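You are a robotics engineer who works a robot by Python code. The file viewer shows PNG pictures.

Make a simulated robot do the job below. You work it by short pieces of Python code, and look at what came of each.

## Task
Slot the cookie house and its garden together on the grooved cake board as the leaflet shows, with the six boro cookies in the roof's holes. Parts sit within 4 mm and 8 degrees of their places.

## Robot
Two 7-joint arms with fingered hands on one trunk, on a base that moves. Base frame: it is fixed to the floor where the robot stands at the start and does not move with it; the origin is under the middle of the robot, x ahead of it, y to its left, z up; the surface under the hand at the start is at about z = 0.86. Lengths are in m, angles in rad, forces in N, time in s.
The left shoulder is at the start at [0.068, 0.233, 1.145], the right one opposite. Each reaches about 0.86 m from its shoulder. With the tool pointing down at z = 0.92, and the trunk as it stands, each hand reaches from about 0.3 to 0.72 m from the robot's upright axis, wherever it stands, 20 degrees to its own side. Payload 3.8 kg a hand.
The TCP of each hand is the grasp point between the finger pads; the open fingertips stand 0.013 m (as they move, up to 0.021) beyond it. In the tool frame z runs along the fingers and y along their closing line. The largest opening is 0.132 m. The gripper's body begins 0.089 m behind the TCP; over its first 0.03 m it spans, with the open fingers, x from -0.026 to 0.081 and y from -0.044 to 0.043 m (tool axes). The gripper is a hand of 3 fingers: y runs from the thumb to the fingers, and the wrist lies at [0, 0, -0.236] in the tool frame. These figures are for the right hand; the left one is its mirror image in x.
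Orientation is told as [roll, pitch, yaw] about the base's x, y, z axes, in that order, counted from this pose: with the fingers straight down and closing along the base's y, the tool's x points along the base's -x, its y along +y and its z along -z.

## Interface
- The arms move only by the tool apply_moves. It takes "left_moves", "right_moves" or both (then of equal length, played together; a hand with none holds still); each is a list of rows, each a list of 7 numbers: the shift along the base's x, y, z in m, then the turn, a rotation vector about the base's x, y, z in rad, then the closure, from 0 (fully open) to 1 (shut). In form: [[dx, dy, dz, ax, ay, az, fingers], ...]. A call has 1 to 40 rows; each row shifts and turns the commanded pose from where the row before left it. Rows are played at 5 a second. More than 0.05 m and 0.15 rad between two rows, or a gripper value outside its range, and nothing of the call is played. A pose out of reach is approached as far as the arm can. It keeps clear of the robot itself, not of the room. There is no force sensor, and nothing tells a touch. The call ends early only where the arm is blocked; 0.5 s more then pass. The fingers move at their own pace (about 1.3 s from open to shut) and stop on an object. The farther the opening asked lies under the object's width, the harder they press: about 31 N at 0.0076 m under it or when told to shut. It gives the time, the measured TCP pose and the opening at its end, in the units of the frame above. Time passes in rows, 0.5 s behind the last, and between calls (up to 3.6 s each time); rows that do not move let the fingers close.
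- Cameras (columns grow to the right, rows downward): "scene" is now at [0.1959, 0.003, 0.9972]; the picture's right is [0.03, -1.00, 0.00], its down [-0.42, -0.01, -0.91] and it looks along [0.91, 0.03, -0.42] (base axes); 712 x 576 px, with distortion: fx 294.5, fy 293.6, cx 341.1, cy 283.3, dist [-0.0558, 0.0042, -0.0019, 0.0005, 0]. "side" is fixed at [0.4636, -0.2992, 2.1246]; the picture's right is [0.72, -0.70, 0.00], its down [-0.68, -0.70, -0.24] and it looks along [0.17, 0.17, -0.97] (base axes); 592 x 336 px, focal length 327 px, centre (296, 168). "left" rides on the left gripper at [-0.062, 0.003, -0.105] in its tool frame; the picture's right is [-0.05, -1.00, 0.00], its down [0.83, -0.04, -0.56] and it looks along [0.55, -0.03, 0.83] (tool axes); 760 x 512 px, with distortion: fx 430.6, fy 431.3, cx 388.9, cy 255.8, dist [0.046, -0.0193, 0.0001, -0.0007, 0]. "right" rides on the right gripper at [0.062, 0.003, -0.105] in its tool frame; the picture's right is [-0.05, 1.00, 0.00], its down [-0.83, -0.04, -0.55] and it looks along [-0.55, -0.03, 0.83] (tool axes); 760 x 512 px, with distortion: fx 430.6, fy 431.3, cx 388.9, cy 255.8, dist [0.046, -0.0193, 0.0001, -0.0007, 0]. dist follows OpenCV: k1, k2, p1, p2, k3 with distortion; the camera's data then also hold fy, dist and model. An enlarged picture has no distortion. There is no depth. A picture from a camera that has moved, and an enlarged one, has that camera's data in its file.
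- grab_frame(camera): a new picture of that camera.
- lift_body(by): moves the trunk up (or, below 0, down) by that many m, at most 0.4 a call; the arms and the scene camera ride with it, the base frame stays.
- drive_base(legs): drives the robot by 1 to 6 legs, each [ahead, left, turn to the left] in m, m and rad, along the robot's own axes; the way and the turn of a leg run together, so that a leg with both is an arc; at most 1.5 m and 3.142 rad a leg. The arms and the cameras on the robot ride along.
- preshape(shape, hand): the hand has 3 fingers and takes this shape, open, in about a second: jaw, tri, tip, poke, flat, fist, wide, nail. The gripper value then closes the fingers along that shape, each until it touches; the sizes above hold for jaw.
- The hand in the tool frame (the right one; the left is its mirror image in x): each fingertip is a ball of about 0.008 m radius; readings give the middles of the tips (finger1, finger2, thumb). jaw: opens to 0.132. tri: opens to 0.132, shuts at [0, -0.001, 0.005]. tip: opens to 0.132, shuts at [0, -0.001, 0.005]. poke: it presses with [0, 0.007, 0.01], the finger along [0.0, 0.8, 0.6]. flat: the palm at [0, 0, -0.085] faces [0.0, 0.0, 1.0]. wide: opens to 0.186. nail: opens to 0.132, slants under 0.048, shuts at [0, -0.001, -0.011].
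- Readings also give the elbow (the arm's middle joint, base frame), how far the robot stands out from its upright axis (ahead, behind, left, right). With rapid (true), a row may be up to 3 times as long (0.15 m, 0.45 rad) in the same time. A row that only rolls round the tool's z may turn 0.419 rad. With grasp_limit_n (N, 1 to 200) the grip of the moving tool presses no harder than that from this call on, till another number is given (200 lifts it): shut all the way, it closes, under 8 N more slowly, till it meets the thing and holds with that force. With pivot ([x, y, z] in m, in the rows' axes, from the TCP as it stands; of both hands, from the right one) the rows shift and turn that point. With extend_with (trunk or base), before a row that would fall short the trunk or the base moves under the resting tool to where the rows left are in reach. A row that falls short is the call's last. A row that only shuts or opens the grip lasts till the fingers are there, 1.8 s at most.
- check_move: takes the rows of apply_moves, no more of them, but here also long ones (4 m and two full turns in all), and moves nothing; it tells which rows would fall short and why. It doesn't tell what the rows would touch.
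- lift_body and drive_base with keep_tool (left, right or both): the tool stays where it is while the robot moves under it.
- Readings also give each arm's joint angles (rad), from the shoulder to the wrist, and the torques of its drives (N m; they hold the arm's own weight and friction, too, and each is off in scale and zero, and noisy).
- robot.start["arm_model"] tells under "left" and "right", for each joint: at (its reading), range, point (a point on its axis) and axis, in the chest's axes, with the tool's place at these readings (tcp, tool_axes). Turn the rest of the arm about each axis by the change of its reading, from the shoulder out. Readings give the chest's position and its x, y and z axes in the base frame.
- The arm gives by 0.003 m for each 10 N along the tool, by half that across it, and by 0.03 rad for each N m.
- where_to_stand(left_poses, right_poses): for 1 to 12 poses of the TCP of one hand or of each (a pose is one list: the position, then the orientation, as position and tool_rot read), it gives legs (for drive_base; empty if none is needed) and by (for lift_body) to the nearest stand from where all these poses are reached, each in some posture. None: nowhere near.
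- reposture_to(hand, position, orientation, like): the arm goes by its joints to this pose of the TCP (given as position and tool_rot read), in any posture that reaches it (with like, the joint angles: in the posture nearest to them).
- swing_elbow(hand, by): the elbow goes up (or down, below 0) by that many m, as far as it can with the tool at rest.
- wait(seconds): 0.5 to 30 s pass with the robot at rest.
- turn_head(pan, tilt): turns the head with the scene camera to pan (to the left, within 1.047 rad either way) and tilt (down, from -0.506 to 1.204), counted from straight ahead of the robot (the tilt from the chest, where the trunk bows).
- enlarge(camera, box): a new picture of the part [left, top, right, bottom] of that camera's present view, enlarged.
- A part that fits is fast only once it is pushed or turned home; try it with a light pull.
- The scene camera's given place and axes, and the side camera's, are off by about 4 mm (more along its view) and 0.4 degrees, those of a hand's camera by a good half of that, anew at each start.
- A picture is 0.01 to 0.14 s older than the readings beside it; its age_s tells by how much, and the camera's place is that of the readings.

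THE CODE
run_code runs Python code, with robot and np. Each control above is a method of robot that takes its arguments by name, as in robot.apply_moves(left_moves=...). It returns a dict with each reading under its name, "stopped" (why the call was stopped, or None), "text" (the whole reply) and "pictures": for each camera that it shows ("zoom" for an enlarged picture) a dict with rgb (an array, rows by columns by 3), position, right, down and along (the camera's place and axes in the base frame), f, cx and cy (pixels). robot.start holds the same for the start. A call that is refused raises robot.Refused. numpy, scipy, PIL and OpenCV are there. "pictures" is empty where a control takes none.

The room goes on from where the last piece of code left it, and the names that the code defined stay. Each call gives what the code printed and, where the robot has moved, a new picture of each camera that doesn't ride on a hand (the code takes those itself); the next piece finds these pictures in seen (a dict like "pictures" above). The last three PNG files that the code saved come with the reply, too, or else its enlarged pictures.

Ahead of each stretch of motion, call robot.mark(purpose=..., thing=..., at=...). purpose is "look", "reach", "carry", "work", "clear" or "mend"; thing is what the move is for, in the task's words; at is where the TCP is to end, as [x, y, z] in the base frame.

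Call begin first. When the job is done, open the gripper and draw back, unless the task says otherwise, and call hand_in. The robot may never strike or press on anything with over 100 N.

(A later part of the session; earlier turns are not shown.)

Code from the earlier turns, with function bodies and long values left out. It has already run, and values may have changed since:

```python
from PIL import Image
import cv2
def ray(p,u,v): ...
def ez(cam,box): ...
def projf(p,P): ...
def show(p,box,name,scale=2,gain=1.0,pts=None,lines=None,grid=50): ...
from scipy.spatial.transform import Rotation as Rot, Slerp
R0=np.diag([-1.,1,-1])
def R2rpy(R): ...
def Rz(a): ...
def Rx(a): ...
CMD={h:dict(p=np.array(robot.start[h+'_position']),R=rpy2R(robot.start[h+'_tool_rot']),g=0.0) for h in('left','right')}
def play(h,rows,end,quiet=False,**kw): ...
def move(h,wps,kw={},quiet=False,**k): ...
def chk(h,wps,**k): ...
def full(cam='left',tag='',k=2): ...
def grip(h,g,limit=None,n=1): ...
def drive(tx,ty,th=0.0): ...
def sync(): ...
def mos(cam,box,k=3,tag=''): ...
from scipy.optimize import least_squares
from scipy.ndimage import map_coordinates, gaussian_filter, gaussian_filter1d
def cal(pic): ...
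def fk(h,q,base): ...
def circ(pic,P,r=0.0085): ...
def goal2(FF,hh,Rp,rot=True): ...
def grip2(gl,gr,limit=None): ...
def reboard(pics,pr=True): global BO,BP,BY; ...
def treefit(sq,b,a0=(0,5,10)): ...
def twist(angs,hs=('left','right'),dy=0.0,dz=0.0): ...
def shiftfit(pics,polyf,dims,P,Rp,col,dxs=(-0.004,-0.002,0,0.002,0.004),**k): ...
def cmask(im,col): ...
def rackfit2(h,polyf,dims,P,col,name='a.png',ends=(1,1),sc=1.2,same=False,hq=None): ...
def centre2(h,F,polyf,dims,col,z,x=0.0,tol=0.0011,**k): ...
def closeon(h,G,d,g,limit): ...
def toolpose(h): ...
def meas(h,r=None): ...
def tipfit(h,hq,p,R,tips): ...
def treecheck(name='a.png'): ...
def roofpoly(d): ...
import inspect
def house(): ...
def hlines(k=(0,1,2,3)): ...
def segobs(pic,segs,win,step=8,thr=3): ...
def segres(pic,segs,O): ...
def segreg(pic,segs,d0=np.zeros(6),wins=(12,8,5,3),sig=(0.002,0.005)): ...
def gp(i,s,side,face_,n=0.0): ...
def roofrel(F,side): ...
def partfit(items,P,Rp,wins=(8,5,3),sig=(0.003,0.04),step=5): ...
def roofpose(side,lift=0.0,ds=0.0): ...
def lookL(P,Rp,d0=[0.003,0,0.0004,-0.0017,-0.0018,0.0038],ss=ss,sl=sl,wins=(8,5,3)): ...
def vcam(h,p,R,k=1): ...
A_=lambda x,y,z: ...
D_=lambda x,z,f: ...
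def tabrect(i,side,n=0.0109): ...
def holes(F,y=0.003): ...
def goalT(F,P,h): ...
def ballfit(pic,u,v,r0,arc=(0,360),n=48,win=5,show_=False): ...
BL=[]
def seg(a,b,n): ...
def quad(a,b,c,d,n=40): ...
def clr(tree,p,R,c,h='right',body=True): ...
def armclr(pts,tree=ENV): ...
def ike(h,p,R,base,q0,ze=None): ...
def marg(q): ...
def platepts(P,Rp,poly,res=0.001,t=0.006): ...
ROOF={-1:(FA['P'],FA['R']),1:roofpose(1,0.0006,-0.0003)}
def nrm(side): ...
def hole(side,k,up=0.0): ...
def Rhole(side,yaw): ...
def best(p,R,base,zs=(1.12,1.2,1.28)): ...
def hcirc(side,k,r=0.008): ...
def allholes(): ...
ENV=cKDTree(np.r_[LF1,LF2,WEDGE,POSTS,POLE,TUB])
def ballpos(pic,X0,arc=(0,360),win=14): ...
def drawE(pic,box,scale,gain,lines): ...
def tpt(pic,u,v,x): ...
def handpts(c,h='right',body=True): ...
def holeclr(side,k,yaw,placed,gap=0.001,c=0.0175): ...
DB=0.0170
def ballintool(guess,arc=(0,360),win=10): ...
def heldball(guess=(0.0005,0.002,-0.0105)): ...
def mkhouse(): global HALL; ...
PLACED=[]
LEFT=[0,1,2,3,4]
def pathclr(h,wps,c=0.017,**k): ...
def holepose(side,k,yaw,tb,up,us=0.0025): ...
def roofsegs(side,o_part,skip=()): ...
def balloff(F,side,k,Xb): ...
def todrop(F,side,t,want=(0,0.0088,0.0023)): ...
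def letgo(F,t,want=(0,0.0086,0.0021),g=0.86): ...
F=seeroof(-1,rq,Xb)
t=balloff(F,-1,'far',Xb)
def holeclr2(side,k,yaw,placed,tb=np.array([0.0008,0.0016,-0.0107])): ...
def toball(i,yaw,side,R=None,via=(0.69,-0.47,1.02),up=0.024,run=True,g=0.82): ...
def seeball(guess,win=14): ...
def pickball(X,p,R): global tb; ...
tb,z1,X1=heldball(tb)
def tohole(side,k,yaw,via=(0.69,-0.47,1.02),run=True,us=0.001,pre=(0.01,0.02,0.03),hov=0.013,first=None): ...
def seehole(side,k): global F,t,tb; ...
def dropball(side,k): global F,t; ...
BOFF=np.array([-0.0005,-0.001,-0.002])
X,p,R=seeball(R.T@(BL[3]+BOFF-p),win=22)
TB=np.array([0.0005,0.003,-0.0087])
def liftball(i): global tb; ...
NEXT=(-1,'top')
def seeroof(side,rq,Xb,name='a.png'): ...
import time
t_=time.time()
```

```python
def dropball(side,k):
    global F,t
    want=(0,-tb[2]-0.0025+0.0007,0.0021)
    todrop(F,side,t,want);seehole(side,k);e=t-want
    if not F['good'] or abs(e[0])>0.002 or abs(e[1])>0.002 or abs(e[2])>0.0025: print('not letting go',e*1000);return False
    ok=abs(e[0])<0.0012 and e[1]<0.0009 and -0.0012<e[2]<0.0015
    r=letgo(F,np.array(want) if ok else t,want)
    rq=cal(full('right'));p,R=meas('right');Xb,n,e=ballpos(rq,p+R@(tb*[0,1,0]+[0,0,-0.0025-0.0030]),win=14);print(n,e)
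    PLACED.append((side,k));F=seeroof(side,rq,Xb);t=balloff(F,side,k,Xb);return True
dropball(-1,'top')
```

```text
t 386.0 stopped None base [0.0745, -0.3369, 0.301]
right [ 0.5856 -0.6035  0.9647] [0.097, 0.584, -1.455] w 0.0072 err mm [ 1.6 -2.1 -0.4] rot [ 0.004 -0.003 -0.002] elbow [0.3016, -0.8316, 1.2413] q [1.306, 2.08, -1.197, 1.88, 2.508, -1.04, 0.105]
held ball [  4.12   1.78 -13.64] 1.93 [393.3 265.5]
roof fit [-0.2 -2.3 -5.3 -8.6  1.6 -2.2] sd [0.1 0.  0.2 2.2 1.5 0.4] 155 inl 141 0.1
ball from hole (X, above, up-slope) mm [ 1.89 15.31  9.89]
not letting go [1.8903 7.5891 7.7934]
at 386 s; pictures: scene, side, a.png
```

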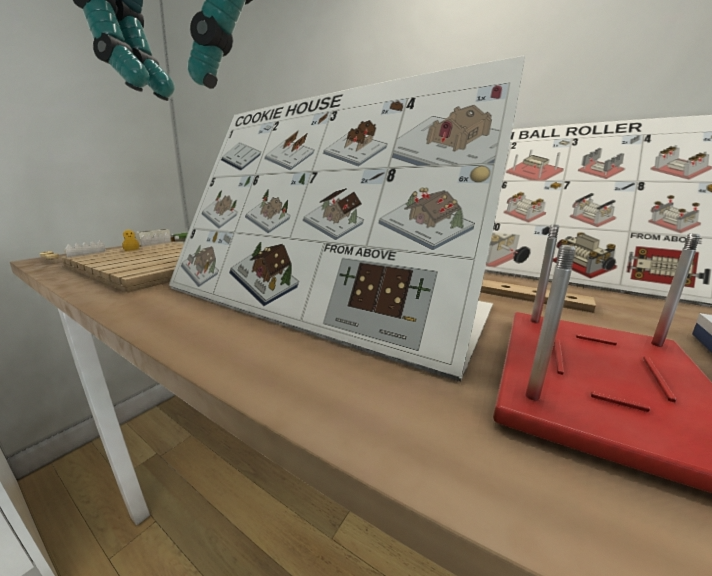

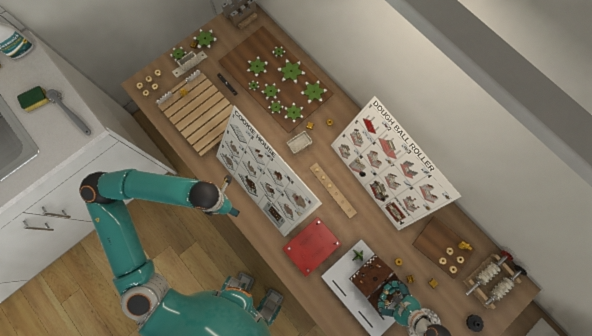

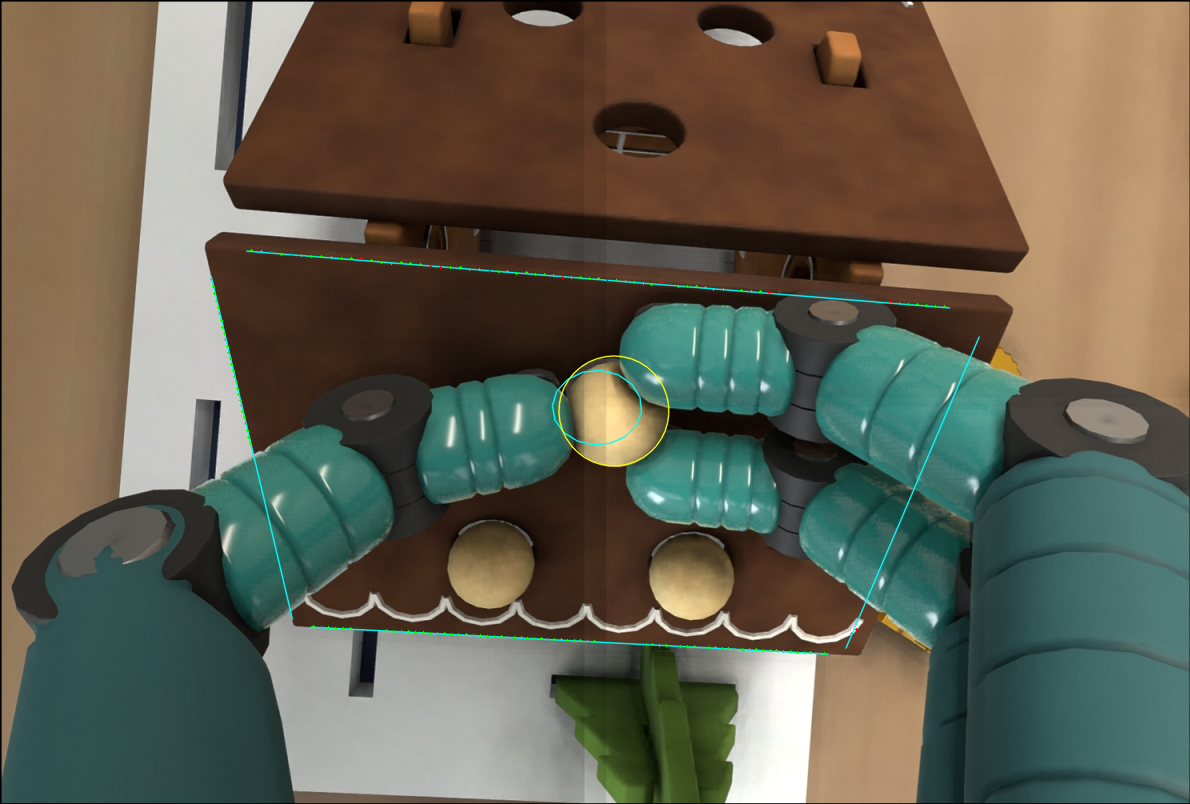

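```python
_roofsegs=roofsegs
def roofsegs(side,o_part,skip=()):
    S=_roofsegs(side,o_part,skip);P,R_=ROOF[side];y=0.003*np.sign(R_[2,1]);extra=[]
    for s in S[:12]:
        if s[0][1]*y<0: extra.append([(a,-b,c) for a,b,c in s])
    return S+extra
_hb=heldball
def heldball(guess=(0.0005,0.002,-0.0098),wins=(9,5,4)):
    z=cal(ez('right',[310,205,470,313])|{'cam':'right'});p,R=meas('right');o=z['position'];X=p+R@np.array(guess);X0=X.copy();im=gaussian_filter(z['rgb'].astype(np.float32),(1.2,1.2,0))
    for w in wins:
        c=projf(z,X)[0];C=projf(z,circ(z,X,DB/2)[0][0]);E=[]
        for t_ in np.radians(np.r_[95:152:3,218:292:3,-10:6:3]):
            d=np.array([np.cos(t_),-np.sin(t_)]);r=((C-c)@d).max();off=np.arange(r-w-3,r+w+3.01,0.5);xy=c+off[:,None]*d
            pr=np.stack([map_coordinates(im[...,q],[xy[:,1],xy[:,0]],order=1,mode='nearest') for q in range(3)],1);dg=gaussian_filter1d(np.log(pr+8),2.5,axis=0,order=1)
            g=np.abs(dg.mean(1))+3*np.maximum(0,-(dg[:,1]-dg[:,2]));E.append(xy[g[6:-6].argmax()+6])
        E=np.array(E);D=ray(z,E[:,0],E[:,1]);s=least_squares(lambda x:np.r_[(np.linalg.norm(np.cross(D,x-o),axis=1)-DB/2)*12000/max(0.5,w/8),(x-X0)/0.001],X,loss='cauchy',x_scale=0.001);X=s.x
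    z['E']=E;t_=R.T@(X-p);print('held ball',(t_*1000).round(2),np.median(abs(s.fun)).round(2),projf(z,X)[0].round(1));return t_,z,X
tb=np.array([0.00062,0.00199,-0.00952]);seehole(-1,'top');print(F['good'])
tb,z1,X1=heldball(tb);Image.fromarray(drawE(z1,[0,0,760,512],1,1.8,circ(z1,X1,DB/2))).save('b.png')
```

```text
held ball [ 0.68  2.03 -9.61] 0.5 [400.1 275.9]
roof fit [-0.3 -2.3 -5.4 -9.   0.7 -1.8] sd [0.1 0.  0.1 1.7 1.5 0.4] 160 inl 140 0.12
ball from hole (X, above, up-slope) mm [ 2.69 11.28  6.6 ]
True
held ball [ 0.68  2.03 -9.6 ] 0.47 [400.  275.8]
at 386 s; pictures: a.png, b.png
```

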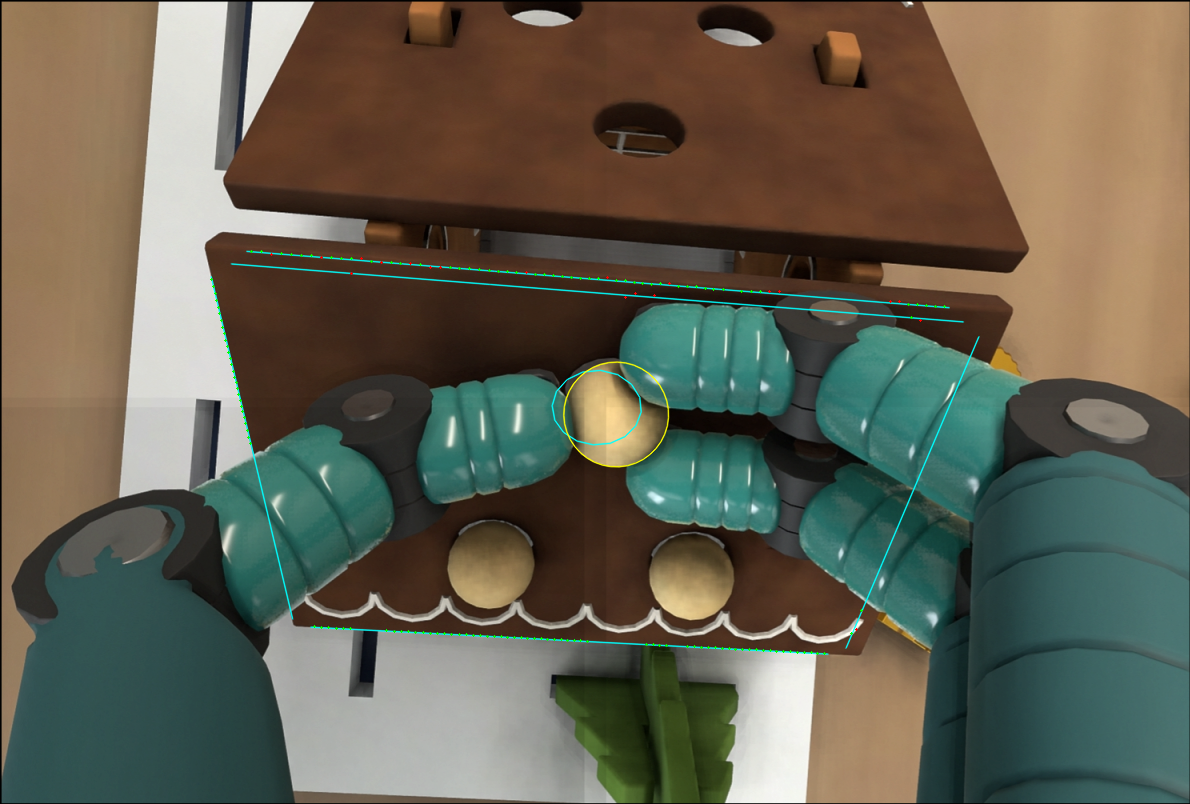

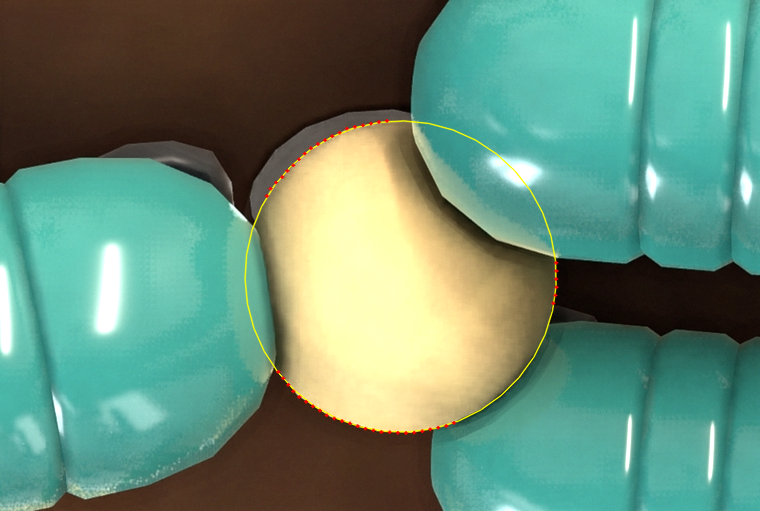

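```python
src=inspect.getsource(seeroof).replace("def seeroof(side,rq,Xb,name='a.png'):","def seeroof(side,rq,Xb,name='a.png',pts=None):")
src=src.replace("    best_=None\n","    best_=None;x0=None\n    if pts: x0=least_squares(lambda x:np.r_[(projf(rq,C+x[:3]+(P+np.array([q[0] for q in pts])@Rp.T-C)@Rot.from_rotvec(x[3:]).as_matrix().T)-np.array([q[1] for q in pts])/0.8).ravel()/2,x/np.repeat((0.004,0.01),3)],np.zeros(6),x_scale=0.001).x\n")
src=src.replace("for d0 in[(0,0,0)]+[(a,0,b) for a in(-0.002,0.002) for b in(-0.002,0.002)]+[(0,0,-0.004),(0,0,0.004),(0.004,0,0),(-0.004,0,0)]:","for d0 in([(0,0,0)] if pts else [(0,0,0)]+[(a,0,b) for a in(-0.002,0.002) for b in(-0.002,0.002)]+[(0,0,-0.004),(0,0,0.004),(0.004,0,0),(-0.004,0,0)]):")
src=src.replace("x=np.r_[Rp@d0+[-0.0005,0,-0.001],0,0,0]","x=x0 if pts else np.r_[Rp@d0+[-0.0005,0,-0.001],0,0,0]").replace("for w in(10,7,5,3,3):","for w in((5,4,3) if pts else (10,7,5,3,3)):")
src=src.replace("sc_=np.exp(-res**2/0.5).sum()","k_=O[:,0].astype(int);wt=np.exp(-res**2/0.5);sc_=sum(np.sqrt(wt[(k_>=a)&(k_<b)].sum()) for a,b in((0,3),(3,6),(6,9),(9,12),(12,999)))-0.3*np.sum((x[:3]/0.003)**2)")
open('sr.py','w').write(src);exec(compile(src,'sr.py','exec'))
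rq=cal(full('right'));L_,H_=0.0637,0.0875
F=seeroof(-1,rq,X1,pts=[((-L_,0.0028,H_),(220,233)),((-L_,-0.0028,H_),(206,246)),((L_,0.0028,H_),(1000,296)),((L_,-0.0028,H_),(1012,309)),((-L_,-0.0028,0),(293,624)),((L_,-0.0028,0),(861,655))]);t=balloff(F,-1,'top',X1)
F_=seeroof(-1,rq,X1,name='b.png');_=balloff(F_,-1,'top',X1)
```

```text
roof fit [ 1.6 -1.  -0.7 -5.7 -2.8 -0.8] sd [0.  0.  0.  0.6 1.4 0.5] 183 inl 134 0.37
ball from hole (X, above, up-slope) mm [0.97 8.11 2.88]
roof fit [ 1.6 -1.  -0.7 -5.6 -2.7 -0.8] sd [0.  0.  0.  0.6 1.4 0.5] 182 inl 139 0.38
ball from hole (X, above, up-slope) mm [0.97 8.11 2.89]
at 386 s; pictures: a.png, b.png
```

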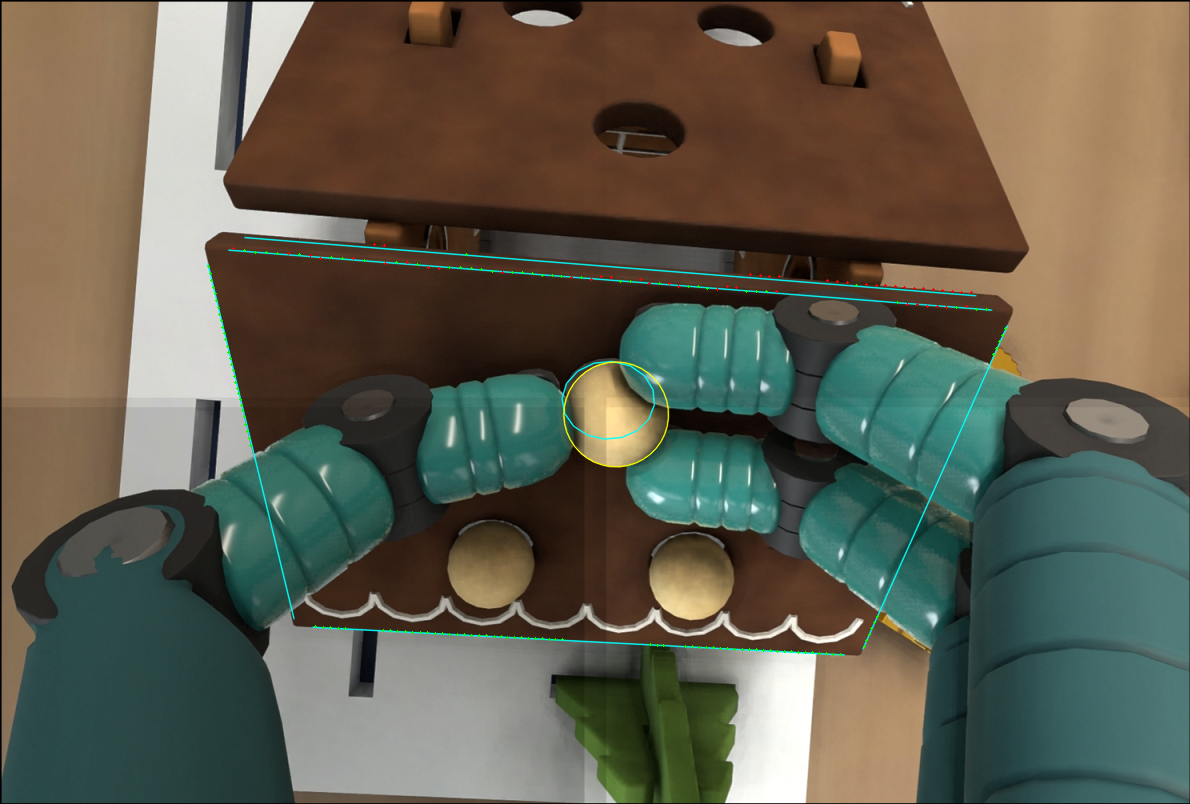

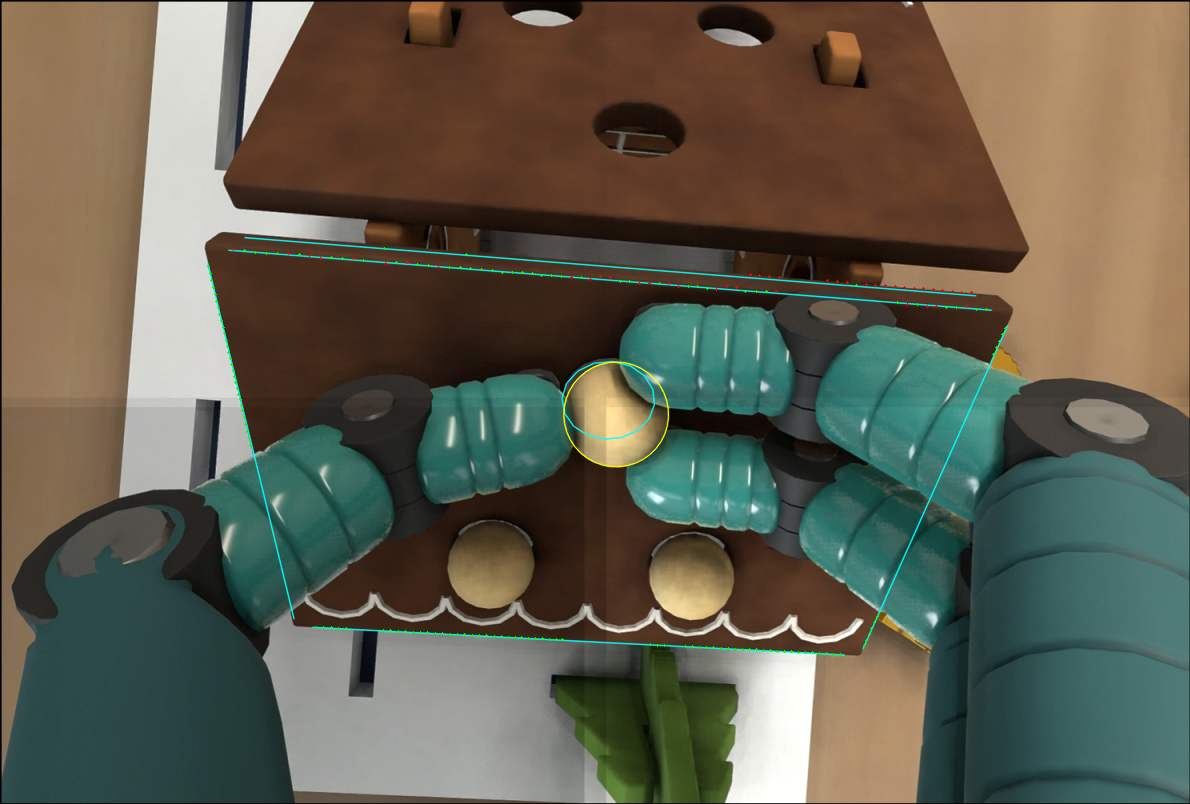

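```python
roofsegs=_roofsegs
r=grip('right',0.86)
def seated(side,k):
    global F,t
    rq=cal(full('right'));p,R=meas('right');Xb,n,e=ballpos(rq,p+R@(tb*[0,1,0]+[0,0,-0.0025-0.0030]),win=14);print(n,e)
    PLACED.append((side,k));F=seeroof(side,rq,Xb);t=balloff(F,side,k,Xb)
seated(-1,'top')
```

```text
t 387.2 stopped None base [0.0745, -0.3369, 0.301]
right [ 0.5856 -0.6035  0.9648] [0.097, 0.584, -1.455] w 0.0168 err mm [ 1.6 -2.1 -0.3] rot [ 0.004 -0.003 -0.002] elbow [0.3016, -0.8316, 1.2413] q [1.306, 2.08, -1.197, 1.88, 2.508, -1.04, 0.105]
[[0.0122, 0.0172, -0.0104], [-0.0127, 0.0172, -0.0114], [-0.0003, -0.0183, -0.0118]]
71 0.15337934568787973
roof fit [  1.6  -1.   -0.2 -11.5   1.1  -2.2] sd [0.  0.  0.  0.6 0.9 0.3] 145 inl 142 0.07
ball from hole (X, above, up-slope) mm [ 0.08  3.33 -0.38]
at 387 s; pictures: scene, side, a.png
```

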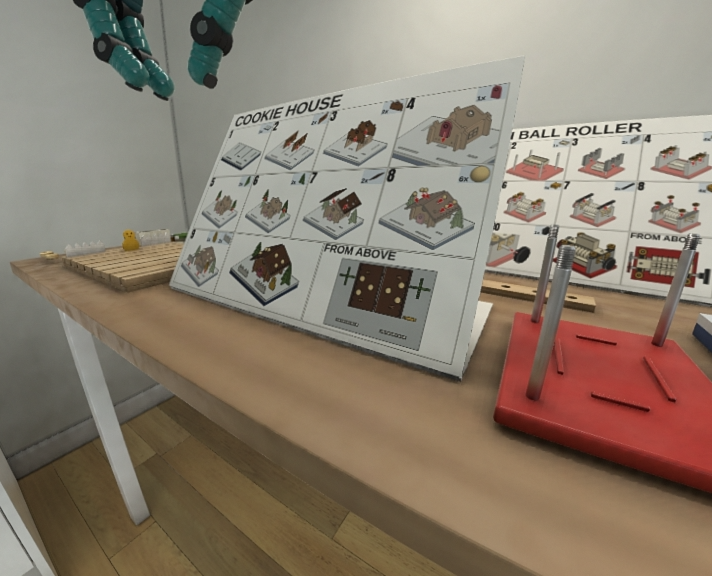

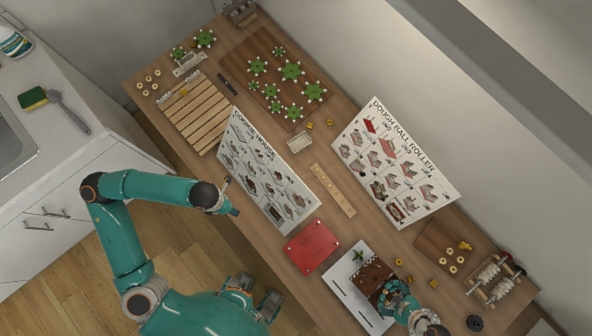

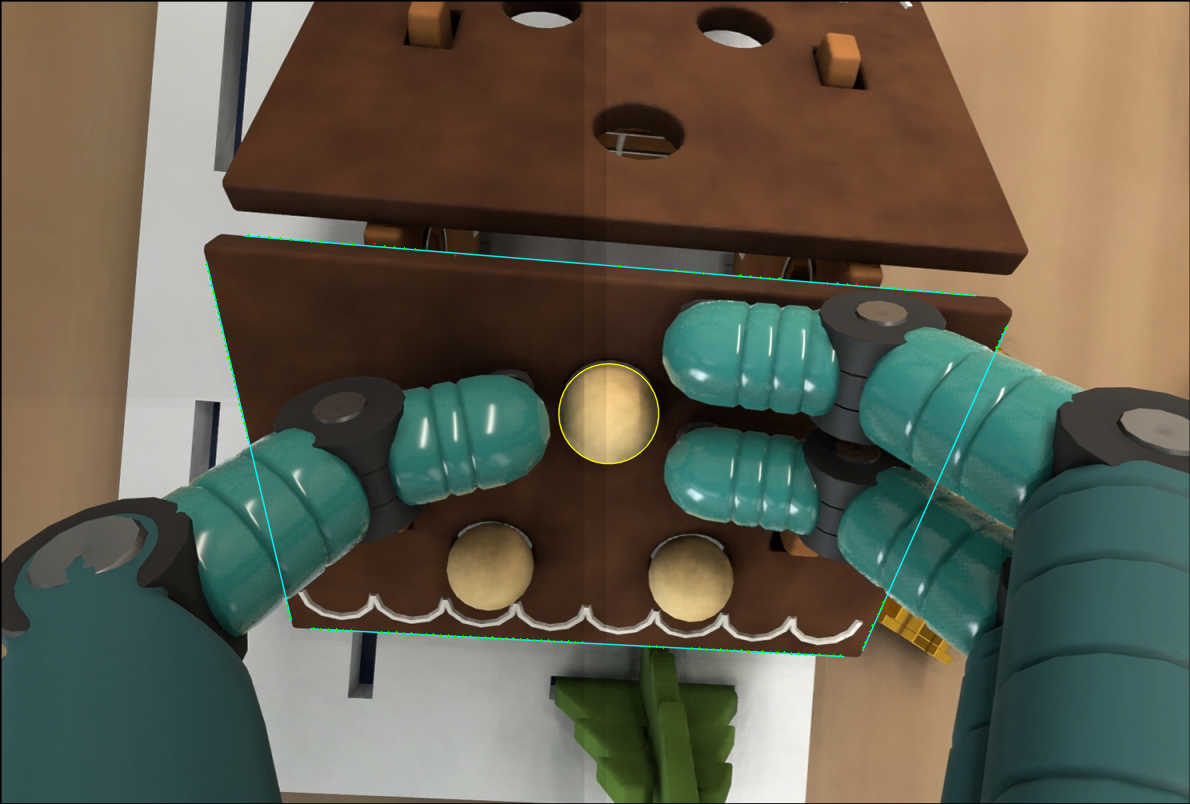

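```python
qb=np.array([1.806,0.618,-1.283,0.911,1.559,-1.527,0.525])
for hd in(0.7,0.85,1.0,1.15):
  for by in(-0.40,-0.34,-0.28,-0.22):
    bx=0.374+by*0.07-0.268;b_=(bx,by,hd);out=''
    for th in(0.0,0.07):
      for ze in(1.12,1.2):
        R=Rx(th)@Rz(np.radians(110))@R0;q,e,pts=ike('right',BL[0]-R@TB,R,b_,qb-[0,0,0,0,0,0,2.0],ze);out+=' %.3f'%(armclr(pts) if e<0.001 else -e)
      out+=' m %.2f |'%marg(q)
    out+=' hand %.3f'%clr(ENV,BL[0]-R@TB,R,0.02)
    for k,y in(('far',115),('near',5),('top',-100)):
        R=Rhole(1,np.radians(y));q0=np.array([2.39,1.95,-2.14,2.28,1.69,-1.92,-np.radians(y)+hd-0.8]);out+=' | '+' '.join('%.2f'%(lambda o:marg(o[0]) if o[1]<0.001 else -o[1])(ike('right',hole(1,k,0.03),R,b_,q0,ze)) for ze in(1.22,1.28,1.33))
    print(hd,by,out)
```

```text
0.7 -0.4  -0.003 -0.018 m 0.00 | 0.013 -0.004 m 0.17 | hand 0.064 | 0.05 0.23 0.00 | 0.05 0.26 0.00 | 0.00 0.06 0.00
0.7 -0.34  0.018 0.011 m 0.55 | 0.028 0.020 m 0.60 | hand 0.064 | 0.06 0.00 0.00 | 0.05 0.00 0.00 | 0.00 0.22 0.24
0.7 -0.28  0.025 0.021 m 0.68 | 0.033 0.027 m 0.68 | hand 0.064 | 0.07 0.30 0.23 | 0.05 0.19 0.21 | 0.01 0.24 0.20
0.7 -0.22  0.026 0.023 m 0.70 | 0.032 0.028 m 0.68 | hand 0.064 | 0.10 0.30 0.20 | 0.08 0.15 0.16 | 0.06 0.19 0.11
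0.85 -0.4  0.022 0.013 m 0.48 | 0.033 0.023 m 0.55 | hand 0.064 | 0.06 0.00 0.00 | 0.07 0.00 0.00 | 0.00 0.20 0.24
0.85 -0.34  0.032 0.026 m 0.68 | 0.040 0.034 m 0.71 | hand 0.064 | 0.05 0.28 0.23 | 0.04 0.15 0.17 | 0.00 0.20 0.17
0.85 -0.28  0.034 0.031 m 0.76 | 0.040 0.036 m 0.75 | hand 0.064 | 0.08 0.24 0.15 | 0.06 0.09 0.10 | 0.03 0.10 0.04
0.85 -0.22  0.031 0.029 m 0.75 | 0.037 0.033 m 0.73 | hand 0.064 | 0.08 0.09 0.04 | 0.00 0.00 0.00 | -0.01 -0.01 -0.01
1.0 -0.4  0.035 0.028 m 0.65 | 0.043 0.036 m 0.68 | hand 0.064 | 0.05 0.27 0.21 | 0.05 0.14 0.16 | 0.00 0.18 0.13
1.0 -0.34  0.040 0.035 m 0.77 | 0.046 0.040 m 0.79 | hand 0.064 | 0.06 0.18 0.11 | 0.05 0.07 0.07 | 0.00 0.03 0.00
1.0 -0.28  0.039 0.035 m 0.78 | 0.043 0.039 m 0.78 | hand 0.064 | 0.00 0.00 0.00 | -0.01 -0.01 -0.01 | -0.03 -0.03 -0.03
1.0 -0.22  0.033 0.030 m 0.75 | 0.037 0.034 m 0.71 | hand 0.064 | -0.03 -0.03 -0.03 | -0.05 -0.05 -0.05 | -0.07 -0.07 -0.07
1.15 -0.4  0.042 0.036 m 0.75 | 0.048 0.042 m 0.79 | hand 0.064 | 0.05 0.12 0.07 | 0.05 0.07 0.04 | -0.00 -0.00 -0.00
1.15 -0.34  0.043 0.039 m 0.78 | 0.048 0.043 m 0.79 | hand 0.064 | -0.01 -0.01 -0.01 | -0.02 -0.02 -0.02 | -0.05 -0.05 -0.05
1.15 -0.28  0.039 0.035 m 0.69 | 0.039 0.039 m 0.63 | hand 0.064 | -0.05 -0.05 -0.05 | -0.06 -0.06 -0.06 | -0.08 -0.08 -0.08
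1.15 -0.22  0.024 0.027 m 0.31 | 0.029 0.030 m 0.38 | hand 0.064 | -0.07 -0.07 -0.07 | -0.08 -0.08 -0.08 | -0.08 -0.08 -0.08
at 387 s; pictures: none, as the robot has not moved
```

```python
def scan(k,placed,ys): print(k,[q[1] for q in placed],[(y,*map(float,holeclr2(1,k,y,PLACED+placed,np.array([0.0005,0.002,-0.0097])))) for y in ys])
scan('near',[],range(-10,25,5));scan('near',[(1,'far')],range(-10,25,5));scan('near',[],range(-140,-100,10))
scan('far',[],range(100,135,5));scan('far',[(1,'near')],range(130,165,5))
scan('top',[(1,'near'),(1,'far')],list(range(75,115,5))+list(range(-110,-80,5)))
```

```text
near [] [(-10, 3.0, 43.2), (-5, 4.9, 42.0), (0, 7.4, 41.2), (5, 7.7, 40.4), (10, 6.4, 40.0), (15, 4.9, 40.1), (20, 3.5, 40.6)]
near ['far'] [(-10, 3.0, 10.6), (-5, 4.9, 11.5), (0, 7.4, 12.5), (5, 7.7, 13.6), (10, 6.4, 14.8), (15, 4.9, 16.1), (20, 3.5, 17.4)]
near [] [(-140, 7.1, 41.5), (-130, 7.7, 42.9), (-120, 7.1, 45.9), (-110, 4.8, 50.2)]
far [] [(100, 2.6, 55.4), (105, 3.9, 52.7), (110, 4.9, 50.3), (115, 6.1, 48.1), (120, 7.2, 46.3), (125, 7.5, 44.8), (130, 7.7, 43.6)]
far ['near'] [(130, 7.7, -0.6), (135, 7.6, 1.7), (140, 6.3, 4.1), (145, 5.2, 5.8), (150, 4.0, 7.4), (155, 1.3, 8.8), (160, -2.1, 10.0)]
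top ['near', 'far'] [(75, 4.1, 4.5), (80, 4.0, 7.1), (85, 4.3, 9.8), (90, 5.7, 11.7), (95, 7.6, 13.2), (100, 8.8, 14.5), (105, 6.7, 15.4), (110, 4.9, 13.6), (-110, 5.3, 14.5), (-105, 7.2, 16.4), (-100, 9.4, 15.4), (-95, 8.4, 14.2), (-90, 6.4, 12.6), (-85, 4.6, 10.7)]
at 387 s; pictures: none, as the robot has not moved
```

```python
p0=CMD['right']['p'];Nn=nrm(-1)
w=[(p0+Nn*0.04,None),((0.55,-0.675,1.045),Rz(np.radians(-95))@Rx(0.0)@R0)];kk=dict(v=0.025,w=0.12,blend=0.014,g=0.82,gspan=(0.4,1))
pathclr('right',w,c=0.02,**kk);r=chk('right',w,**kk)
if r['text'].startswith('every'):
    robot.mark(purpose='reach',thing='boro cookie',at=BL[2].tolist());r=move('right',w,**kk)
    if not r['stopped']: r=drive(0.080,-0.35,0.85);sync();print(CMD['right'],r['stands out'])
```

```text
9 rows; hand clr 0.064 arm clr 0.078 margin 0.34 [ 1.24  2.12 -0.76  1.94  2.04 -1.58  0.7 ] [ 0.292 -0.825  1.265]
  house/balls [ 5 18 34 44 54 65 76 84 87]
9 every row is in reach
right fingertips at the last pose, as now bent (base frame): [[0.568, -0.666, 1.057], [0.566, -0.689, 1.057], [0.533, -0.674, 1.058]]
t 389.3 stopped None base [0.0745, -0.3369, 0.301]
right [ 0.5503 -0.6755  1.0459] [0.008, 0.01, -1.66] w 0.0223 err mm [ 0.3 -0.5  0.9] rot [ 0.009 -0.009 -0.002] elbow [0.2917, -0.8278, 1.2601] q [1.325, 2.126, -0.813, 1.951, 2.042, -1.585, 0.705]
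t 391.3 stopped None base [0.0819, -0.3499, 0.85]
left [0.2009 0.0642 1.0807] [-0.003, -0.004, 0.849] w 0.0257 err mm [-3.4 -1.3  0.3] rot [ 0.001 -0.005 -0.004] elbow [-0.0777, 0.1532, 1.2656] q [2.194, 1.351, -1.276, 2.066, -1.077, 1.693, -0.325]
right [ 0.6617 -0.391   1.0462] [0.005, 0.009, -1.11] w 0.0223 err mm [-2.3 -0.8  1.2] rot [ 0.01  -0.    -0.001] elbow [0.5194, -0.6551, 1.261] q [1.323, 2.126, -0.815, 1.951, 2.042, -1.585, 0.703]
{'p': array([ 0.6615, -0.3913,  1.0445]), 'R': array([[-0.4455,  0.8953,  0.    ],
       [ 0.8953,  0.4455, -0.    ],
       [-0.    ,  0.    , -1.    ]]), 'g': 0.82} [0.478, 0.28, 0.518, 0.605]
at 391 s; pictures: scene, side
```

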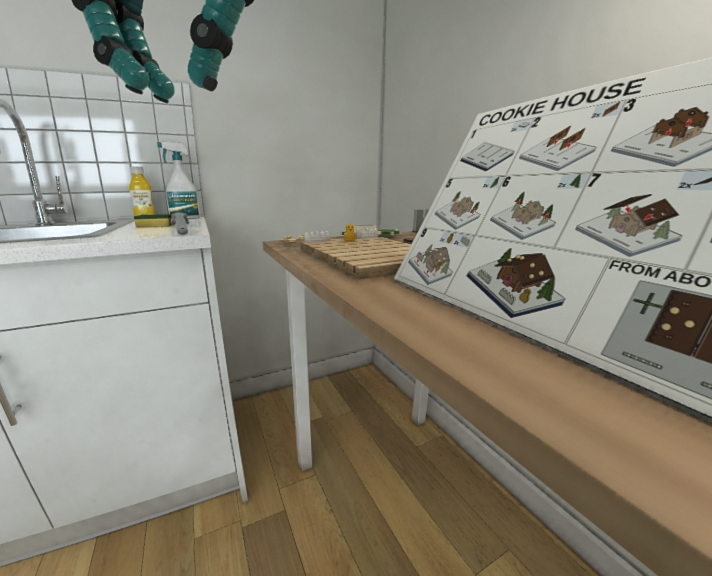

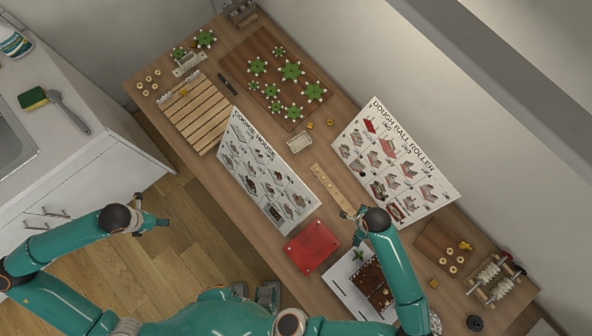

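```python
def goball(w,i,R,kk=dict(v=0.03,w=0.14,blend=0.02),minclr=0.022):
    pathclr('right',w,c=0.02,**kk);r=chk('right',w,**kk)
    if r['text'].startswith('every'):
        robot.mark(purpose='reach',thing='boro cookie',at=(BL[i]-R@TB).tolist());r=move('right',w,**kk)
        q=np.array(r['right_joint angles']);pts=fk('right',q,r['robot x, y, heading'])[2];print('arm clr now %.3f'%armclr(pts))
        p,R=meas('right');return seeball(R.T@(BL[i]+BOFF-p),win=24)
Rb=Rz(np.radians(-64))@R0;pg=BL[2]+BOFF-Rb@TB
X,p,R=goball([((0.725,-0.30,1.0),Rb),(pg+[0,0,0.07],None),(pg+[0,0,0.024],None)],2,Rb)
sd=cal(mos('side',[280,140,400,250],4));show(sd,[0,0,*sd['rgb'].shape[1::-1]],'b.png',1.5,1.1,grid=0,pts=[[0.620,-0.245,1.129]])
```

```text
11 rows; hand clr 0.034 arm clr 0.055 margin 0.29 [ 1.32  1.39 -0.88  1.55  1.56 -1.59  0.87] [ 0.624 -0.502  1.123]
  house/balls [111 116 130 148 128 104  81  61  38  18  12]
11 every row is in reach
right fingertips at the last pose, as now bent (base frame): [[0.739, -0.202, 0.903], [0.749, -0.223, 0.903], [0.708, -0.23, 0.904]]
t 394.0 stopped None base [0.0819, -0.3498, 0.852]
right [ 0.7266 -0.2215  0.8921] [0.002, 0.012, -1.121] w 0.0223 err mm [ 1.3 -0.7  0.8] rot [ 0.012  0.003 -0.004] elbow [0.6235, -0.5026, 1.1211] q [1.332, 1.401, -0.874, 1.553, 1.571, -1.585, 0.866]
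arm clr now 0.056
ball in tool [ 0.3  2.3 15.9] 72 0.12 world [ 0.7278 -0.2197  0.8756]
at 394 s; pictures: scene, side, a.png, b.png
```

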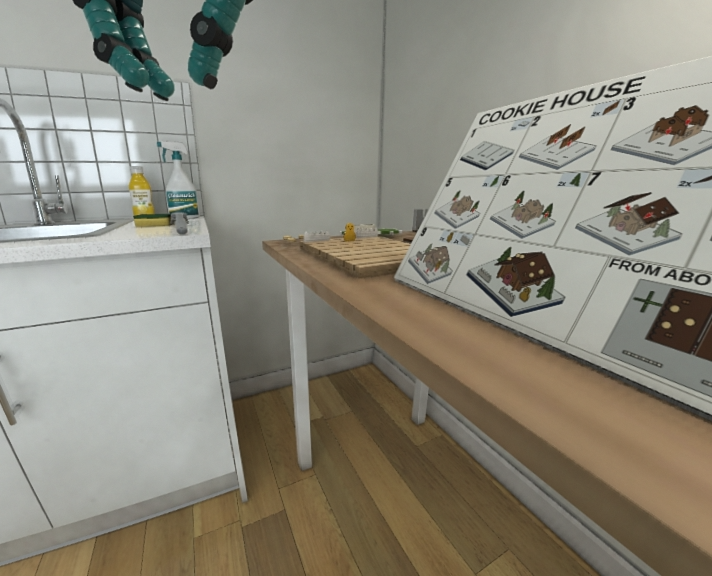

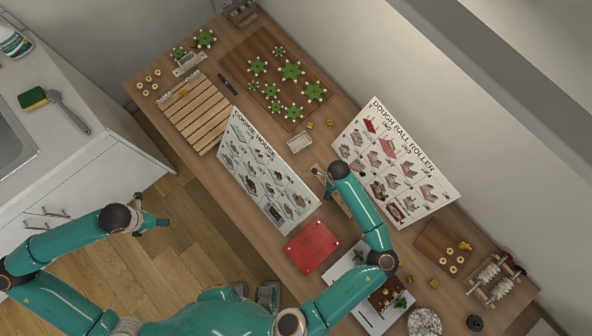

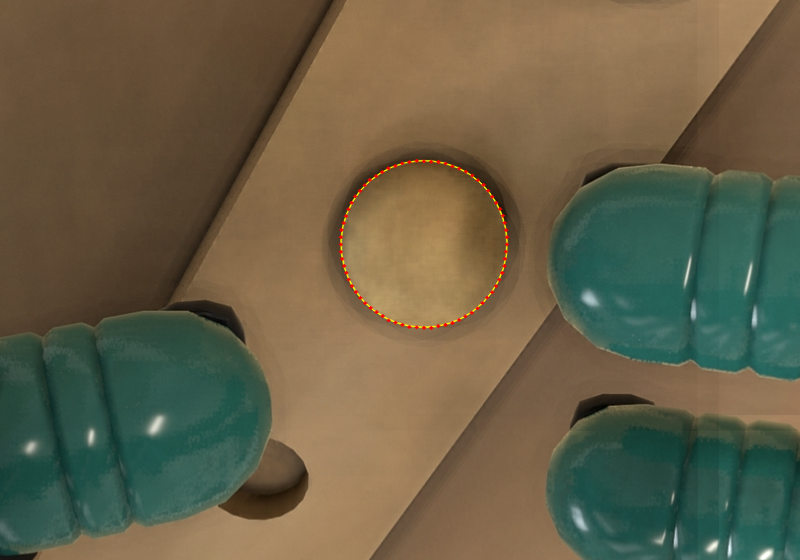

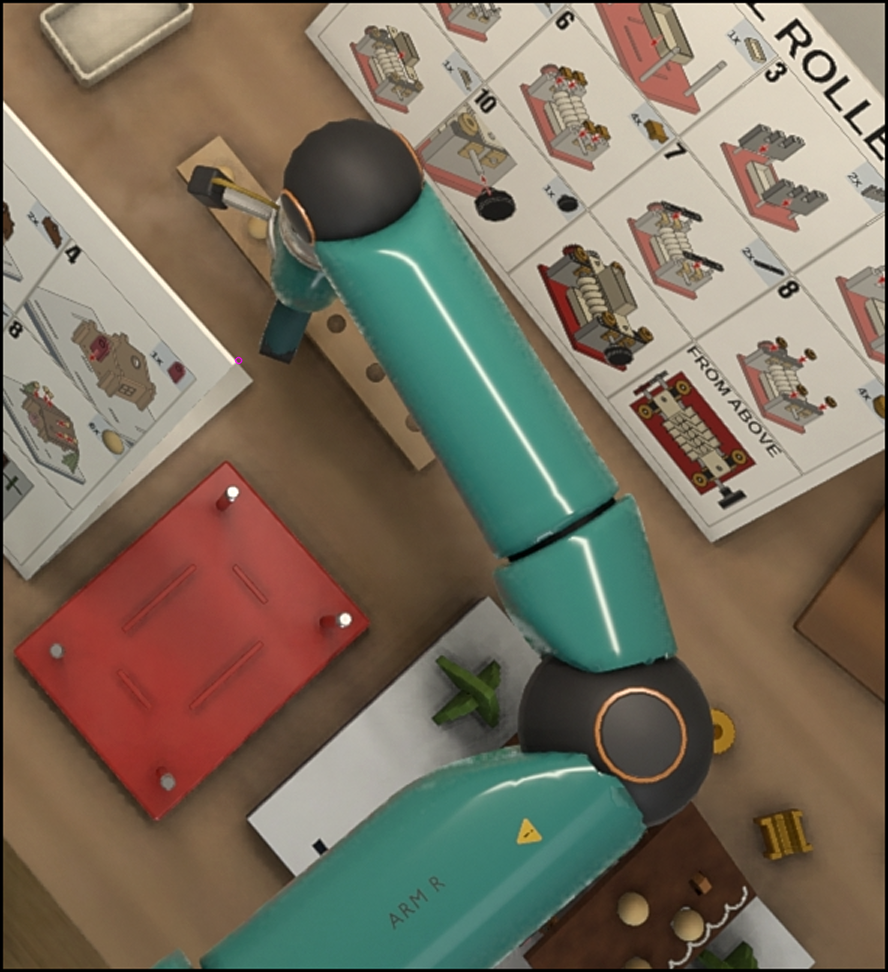

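```python
NEXT=(1,'near');tb=np.array([0.0005,0.002,-0.0096]);heldball_n=heldball
def heldball(guess=(0.0005,0.002,-0.0096),wide=False):
    t_,z,X=heldball_n(guess,wins=(24,10,5) if wide else (9,5,4));return t_,z,X
def pickball(X,p,R):
    global tb
    d=X-(p+R@TB)+R[:,2]*0.0003;dz=R[:,2]*(d@R[:,2])
    r=move('right',[(CMD['right']['p']+d-dz*0.6,None),(CMD['right']['p']+d,None)],v=0.01,blend=0.003)
    X,p,R=seeball(TB,win=10);d=X-(p+R@TB);t=R.T@d
    if np.abs(t).max()>0.0025: print('off',t*1000);return False
    e_=dict(CMD['right']);rows=[]
    if abs(t[0])>0.0009 or abs(t[1])>0.0011 or t[2]>0.0005: rows=[[*map(float,d),0,0,0,e_['g']]];e_['p']=e_['p']+d
    e_['g']=1.0;r=play('right',rows+[[0,0,0,0,0,0,1.0]],e_,grasp_limit_n=5);print(len(rows),r['right_fingertips'])
    tb,z1,X1=_hb();return tb[2]<-0.008 and abs(tb[0])<0.002
if pickball(X,p,R): liftball(2)
```

```text
t 395.2 stopped None base [0.0819, -0.3499, 0.852]
right [ 0.7256 -0.2206  0.8672] [0.002, 0.012, -1.121] w 0.0223 err mm [0.9 0.4 0.8] rot [ 0.012  0.003 -0.004] elbow [0.6228, -0.5012, 1.1093] q [1.29, 1.386, -0.885, 1.557, 1.548, -1.538, 0.869]
ball in tool [ 0.5  3.8 -8.4] 72 0.13 world [ 0.7281 -0.2197  0.8761]
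t 396.6 stopped None base [0.0819, -0.3499, 0.852]
right [ 0.7256 -0.2205  0.8667] [0.002, 0.012, -1.121] w 0.0088 err mm [0.9 0.5 0.3] rot [ 0.012  0.003 -0.004] elbow [0.6228, -0.5012, 1.1093] q [1.288, 1.386, -0.885, 1.555, 1.546, -1.538, 0.869]
0 [[0.0121, 0.0111, -0.0115], [-0.0118, 0.0108, -0.0108], [0.0003, -0.014, -0.0128]]
held ball [ 0.48  1.83 -9.75] 0.44 [396.6 280.6]
t 397.6 stopped None base [0.0819, -0.3498, 0.852]
right [ 0.7245 -0.2207  0.8773] [0.002, 0.012, -1.121] w 0.0076 err mm [-0.2  0.3  0.9] rot [ 0.012  0.003 -0.004] elbow [0.6252, -0.5064, 1.1122] q [1.302, 1.393, -0.876, 1.559, 1.557, -1.559, 0.871]
[[0.0118, 0.0101, -0.0113], [-0.0118, 0.0108, -0.0108], [0.0004, -0.014, -0.0122]]
held ball [ 0.54  1.71 -9.2 ] 0.46 [394.2 274.2]
at 398 s; pictures: scene, side, a.png, b.png
```

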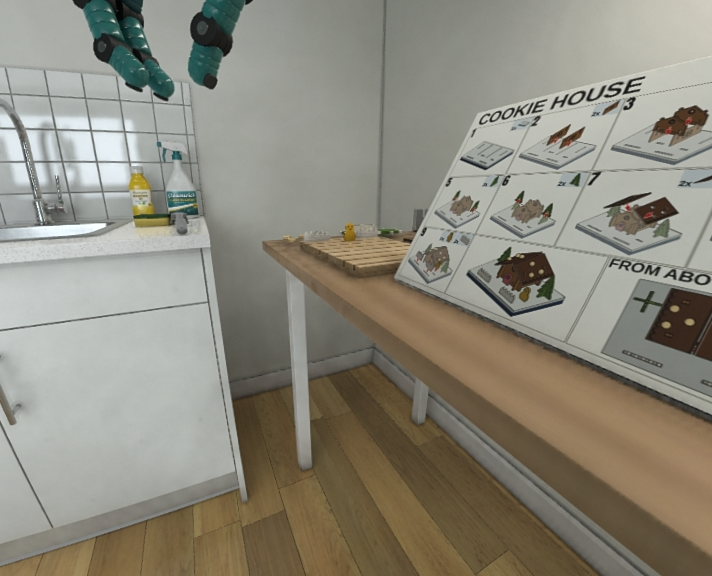

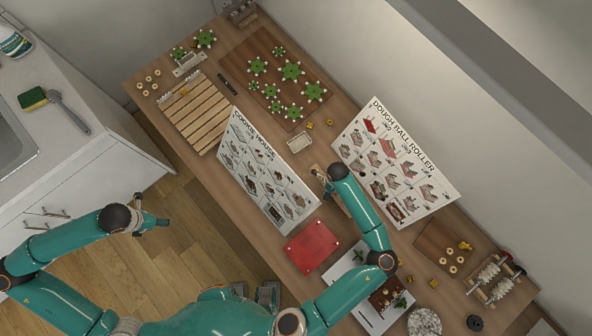

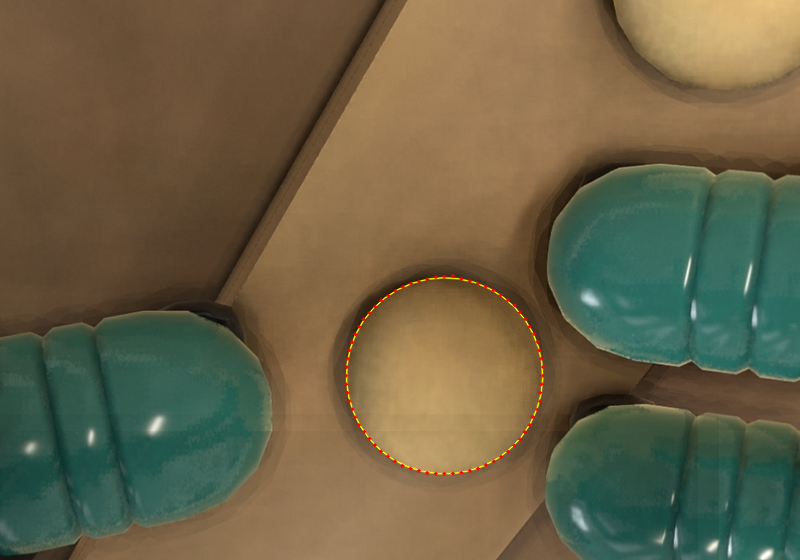

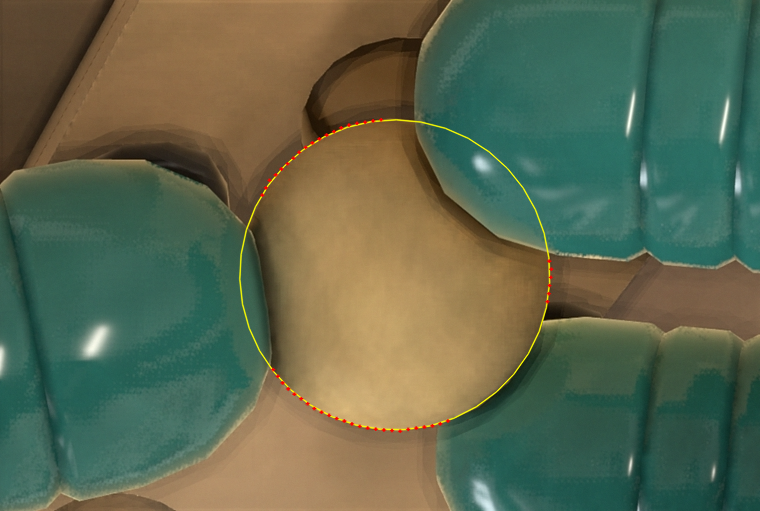

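```python
def toholeL(k,yaw,run=True,us=0.002,frac=0.5,hov=0.013):
    ph,Rh=holepose(1,k,yaw,tb,0.0085+hov,us);Nn=nrm(1);p0=CMD['right']['p'];Rc=CMD['right']['R'];y0=np.degrees(R2rpy(Rc)[2]);ym=y0+(yaw-3-y0)*frac
    w=[(p0+[0,0,0.05],None),((0.728,p0[1]-0.07,0.985),Rz(np.radians(y0+(ym-y0)*0.25))@R0),((0.68,-0.43,1.025),Rx(-0.15)@Rz(np.radians(ym))@R0),(ph+Nn*0.03+[0.008,0.0,0.025],Rh),(ph+Nn*0.018,None),(ph,None)];kk=dict(v=0.03,w=0.11,blend=0.02)
    pathclr('right',w,**kk);r=chk('right',w,**kk)
    if run and r['text'].startswith('every'):
        robot.mark(purpose='carry',thing='boro cookie',at=holepose(1,k,yaw,tb,0.0085)[0].tolist());return move('right',w,**kk)
toholeL('near',4,run=False)
```

```text
21 rows; hand clr 0.037 arm clr 0.055 margin 0.14 [ 1.06  2.19 -0.93  2.37  1.81 -1.69 -0.16] [ 0.51  -0.654  1.279]
  house/balls [ 11  26  51  77 104 129 146 126 108  95  88  82  74  65  56  49  43  33  18  15  12]
21 every row is in reach
right fingertips at the last pose, as now bent (base frame): [[0.561, -0.506, 0.964], [0.585, -0.505, 0.962], [0.574, -0.525, 0.977]]
at 398 s; pictures: scene, side
```

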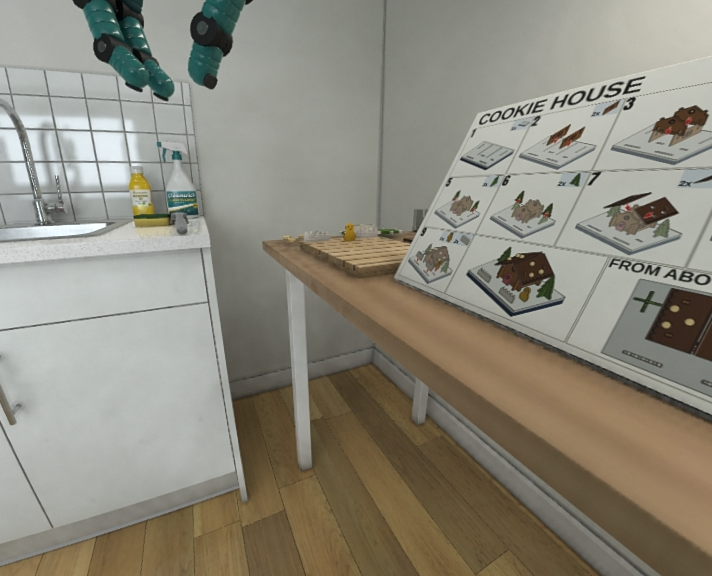

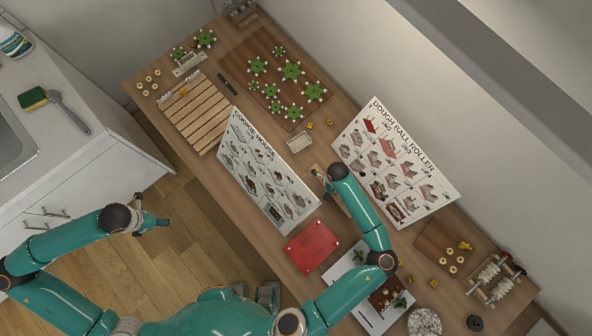

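```python
r=toholeL('near',4);seehole(1,'near');print(F['good'])
```

```text
21 rows; hand clr 0.037 arm clr 0.055 margin 0.14 [ 1.06  2.19 -0.93  2.37  1.81 -1.69 -0.16] [ 0.51  -0.654  1.279]
  house/balls [ 11  26  51  77 104 129 146 126 108  95  88  82  74  65  56  49  43  33  18  15  12]
21 every row is in reach
right fingertips at the last pose, as now bent (base frame): [[0.561, -0.506, 0.964], [0.585, -0.505, 0.962], [0.574, -0.525, 0.977]]
t 402.3 stopped None base [0.0819, -0.3499, 0.852]
right [ 0.5724 -0.5192  0.9602] [-0.577, 0.05, -0.006] w 0.0072 err mm [-0.   0.2  1.6] rot [ 0.002  0.013 -0.011] elbow [0.5092, -0.6544, 1.2764] q [1.096, 2.203, -0.934, 2.361, 1.833, -1.707, -0.173]
held ball [ 0.61  2.04 -9.28] 0.55 [400.1 273.7]
roof fit [-2.4  0.3 -1.9  2.2  2.1 -3.2] sd [0.  0.  0.  1.3 0.5 0.4] 208 inl 192 0.11
ball from hole (X, above, up-slope) mm [ 1.55 23.7   3.78]
True
at 402 s; pictures: scene, side, a.png
```

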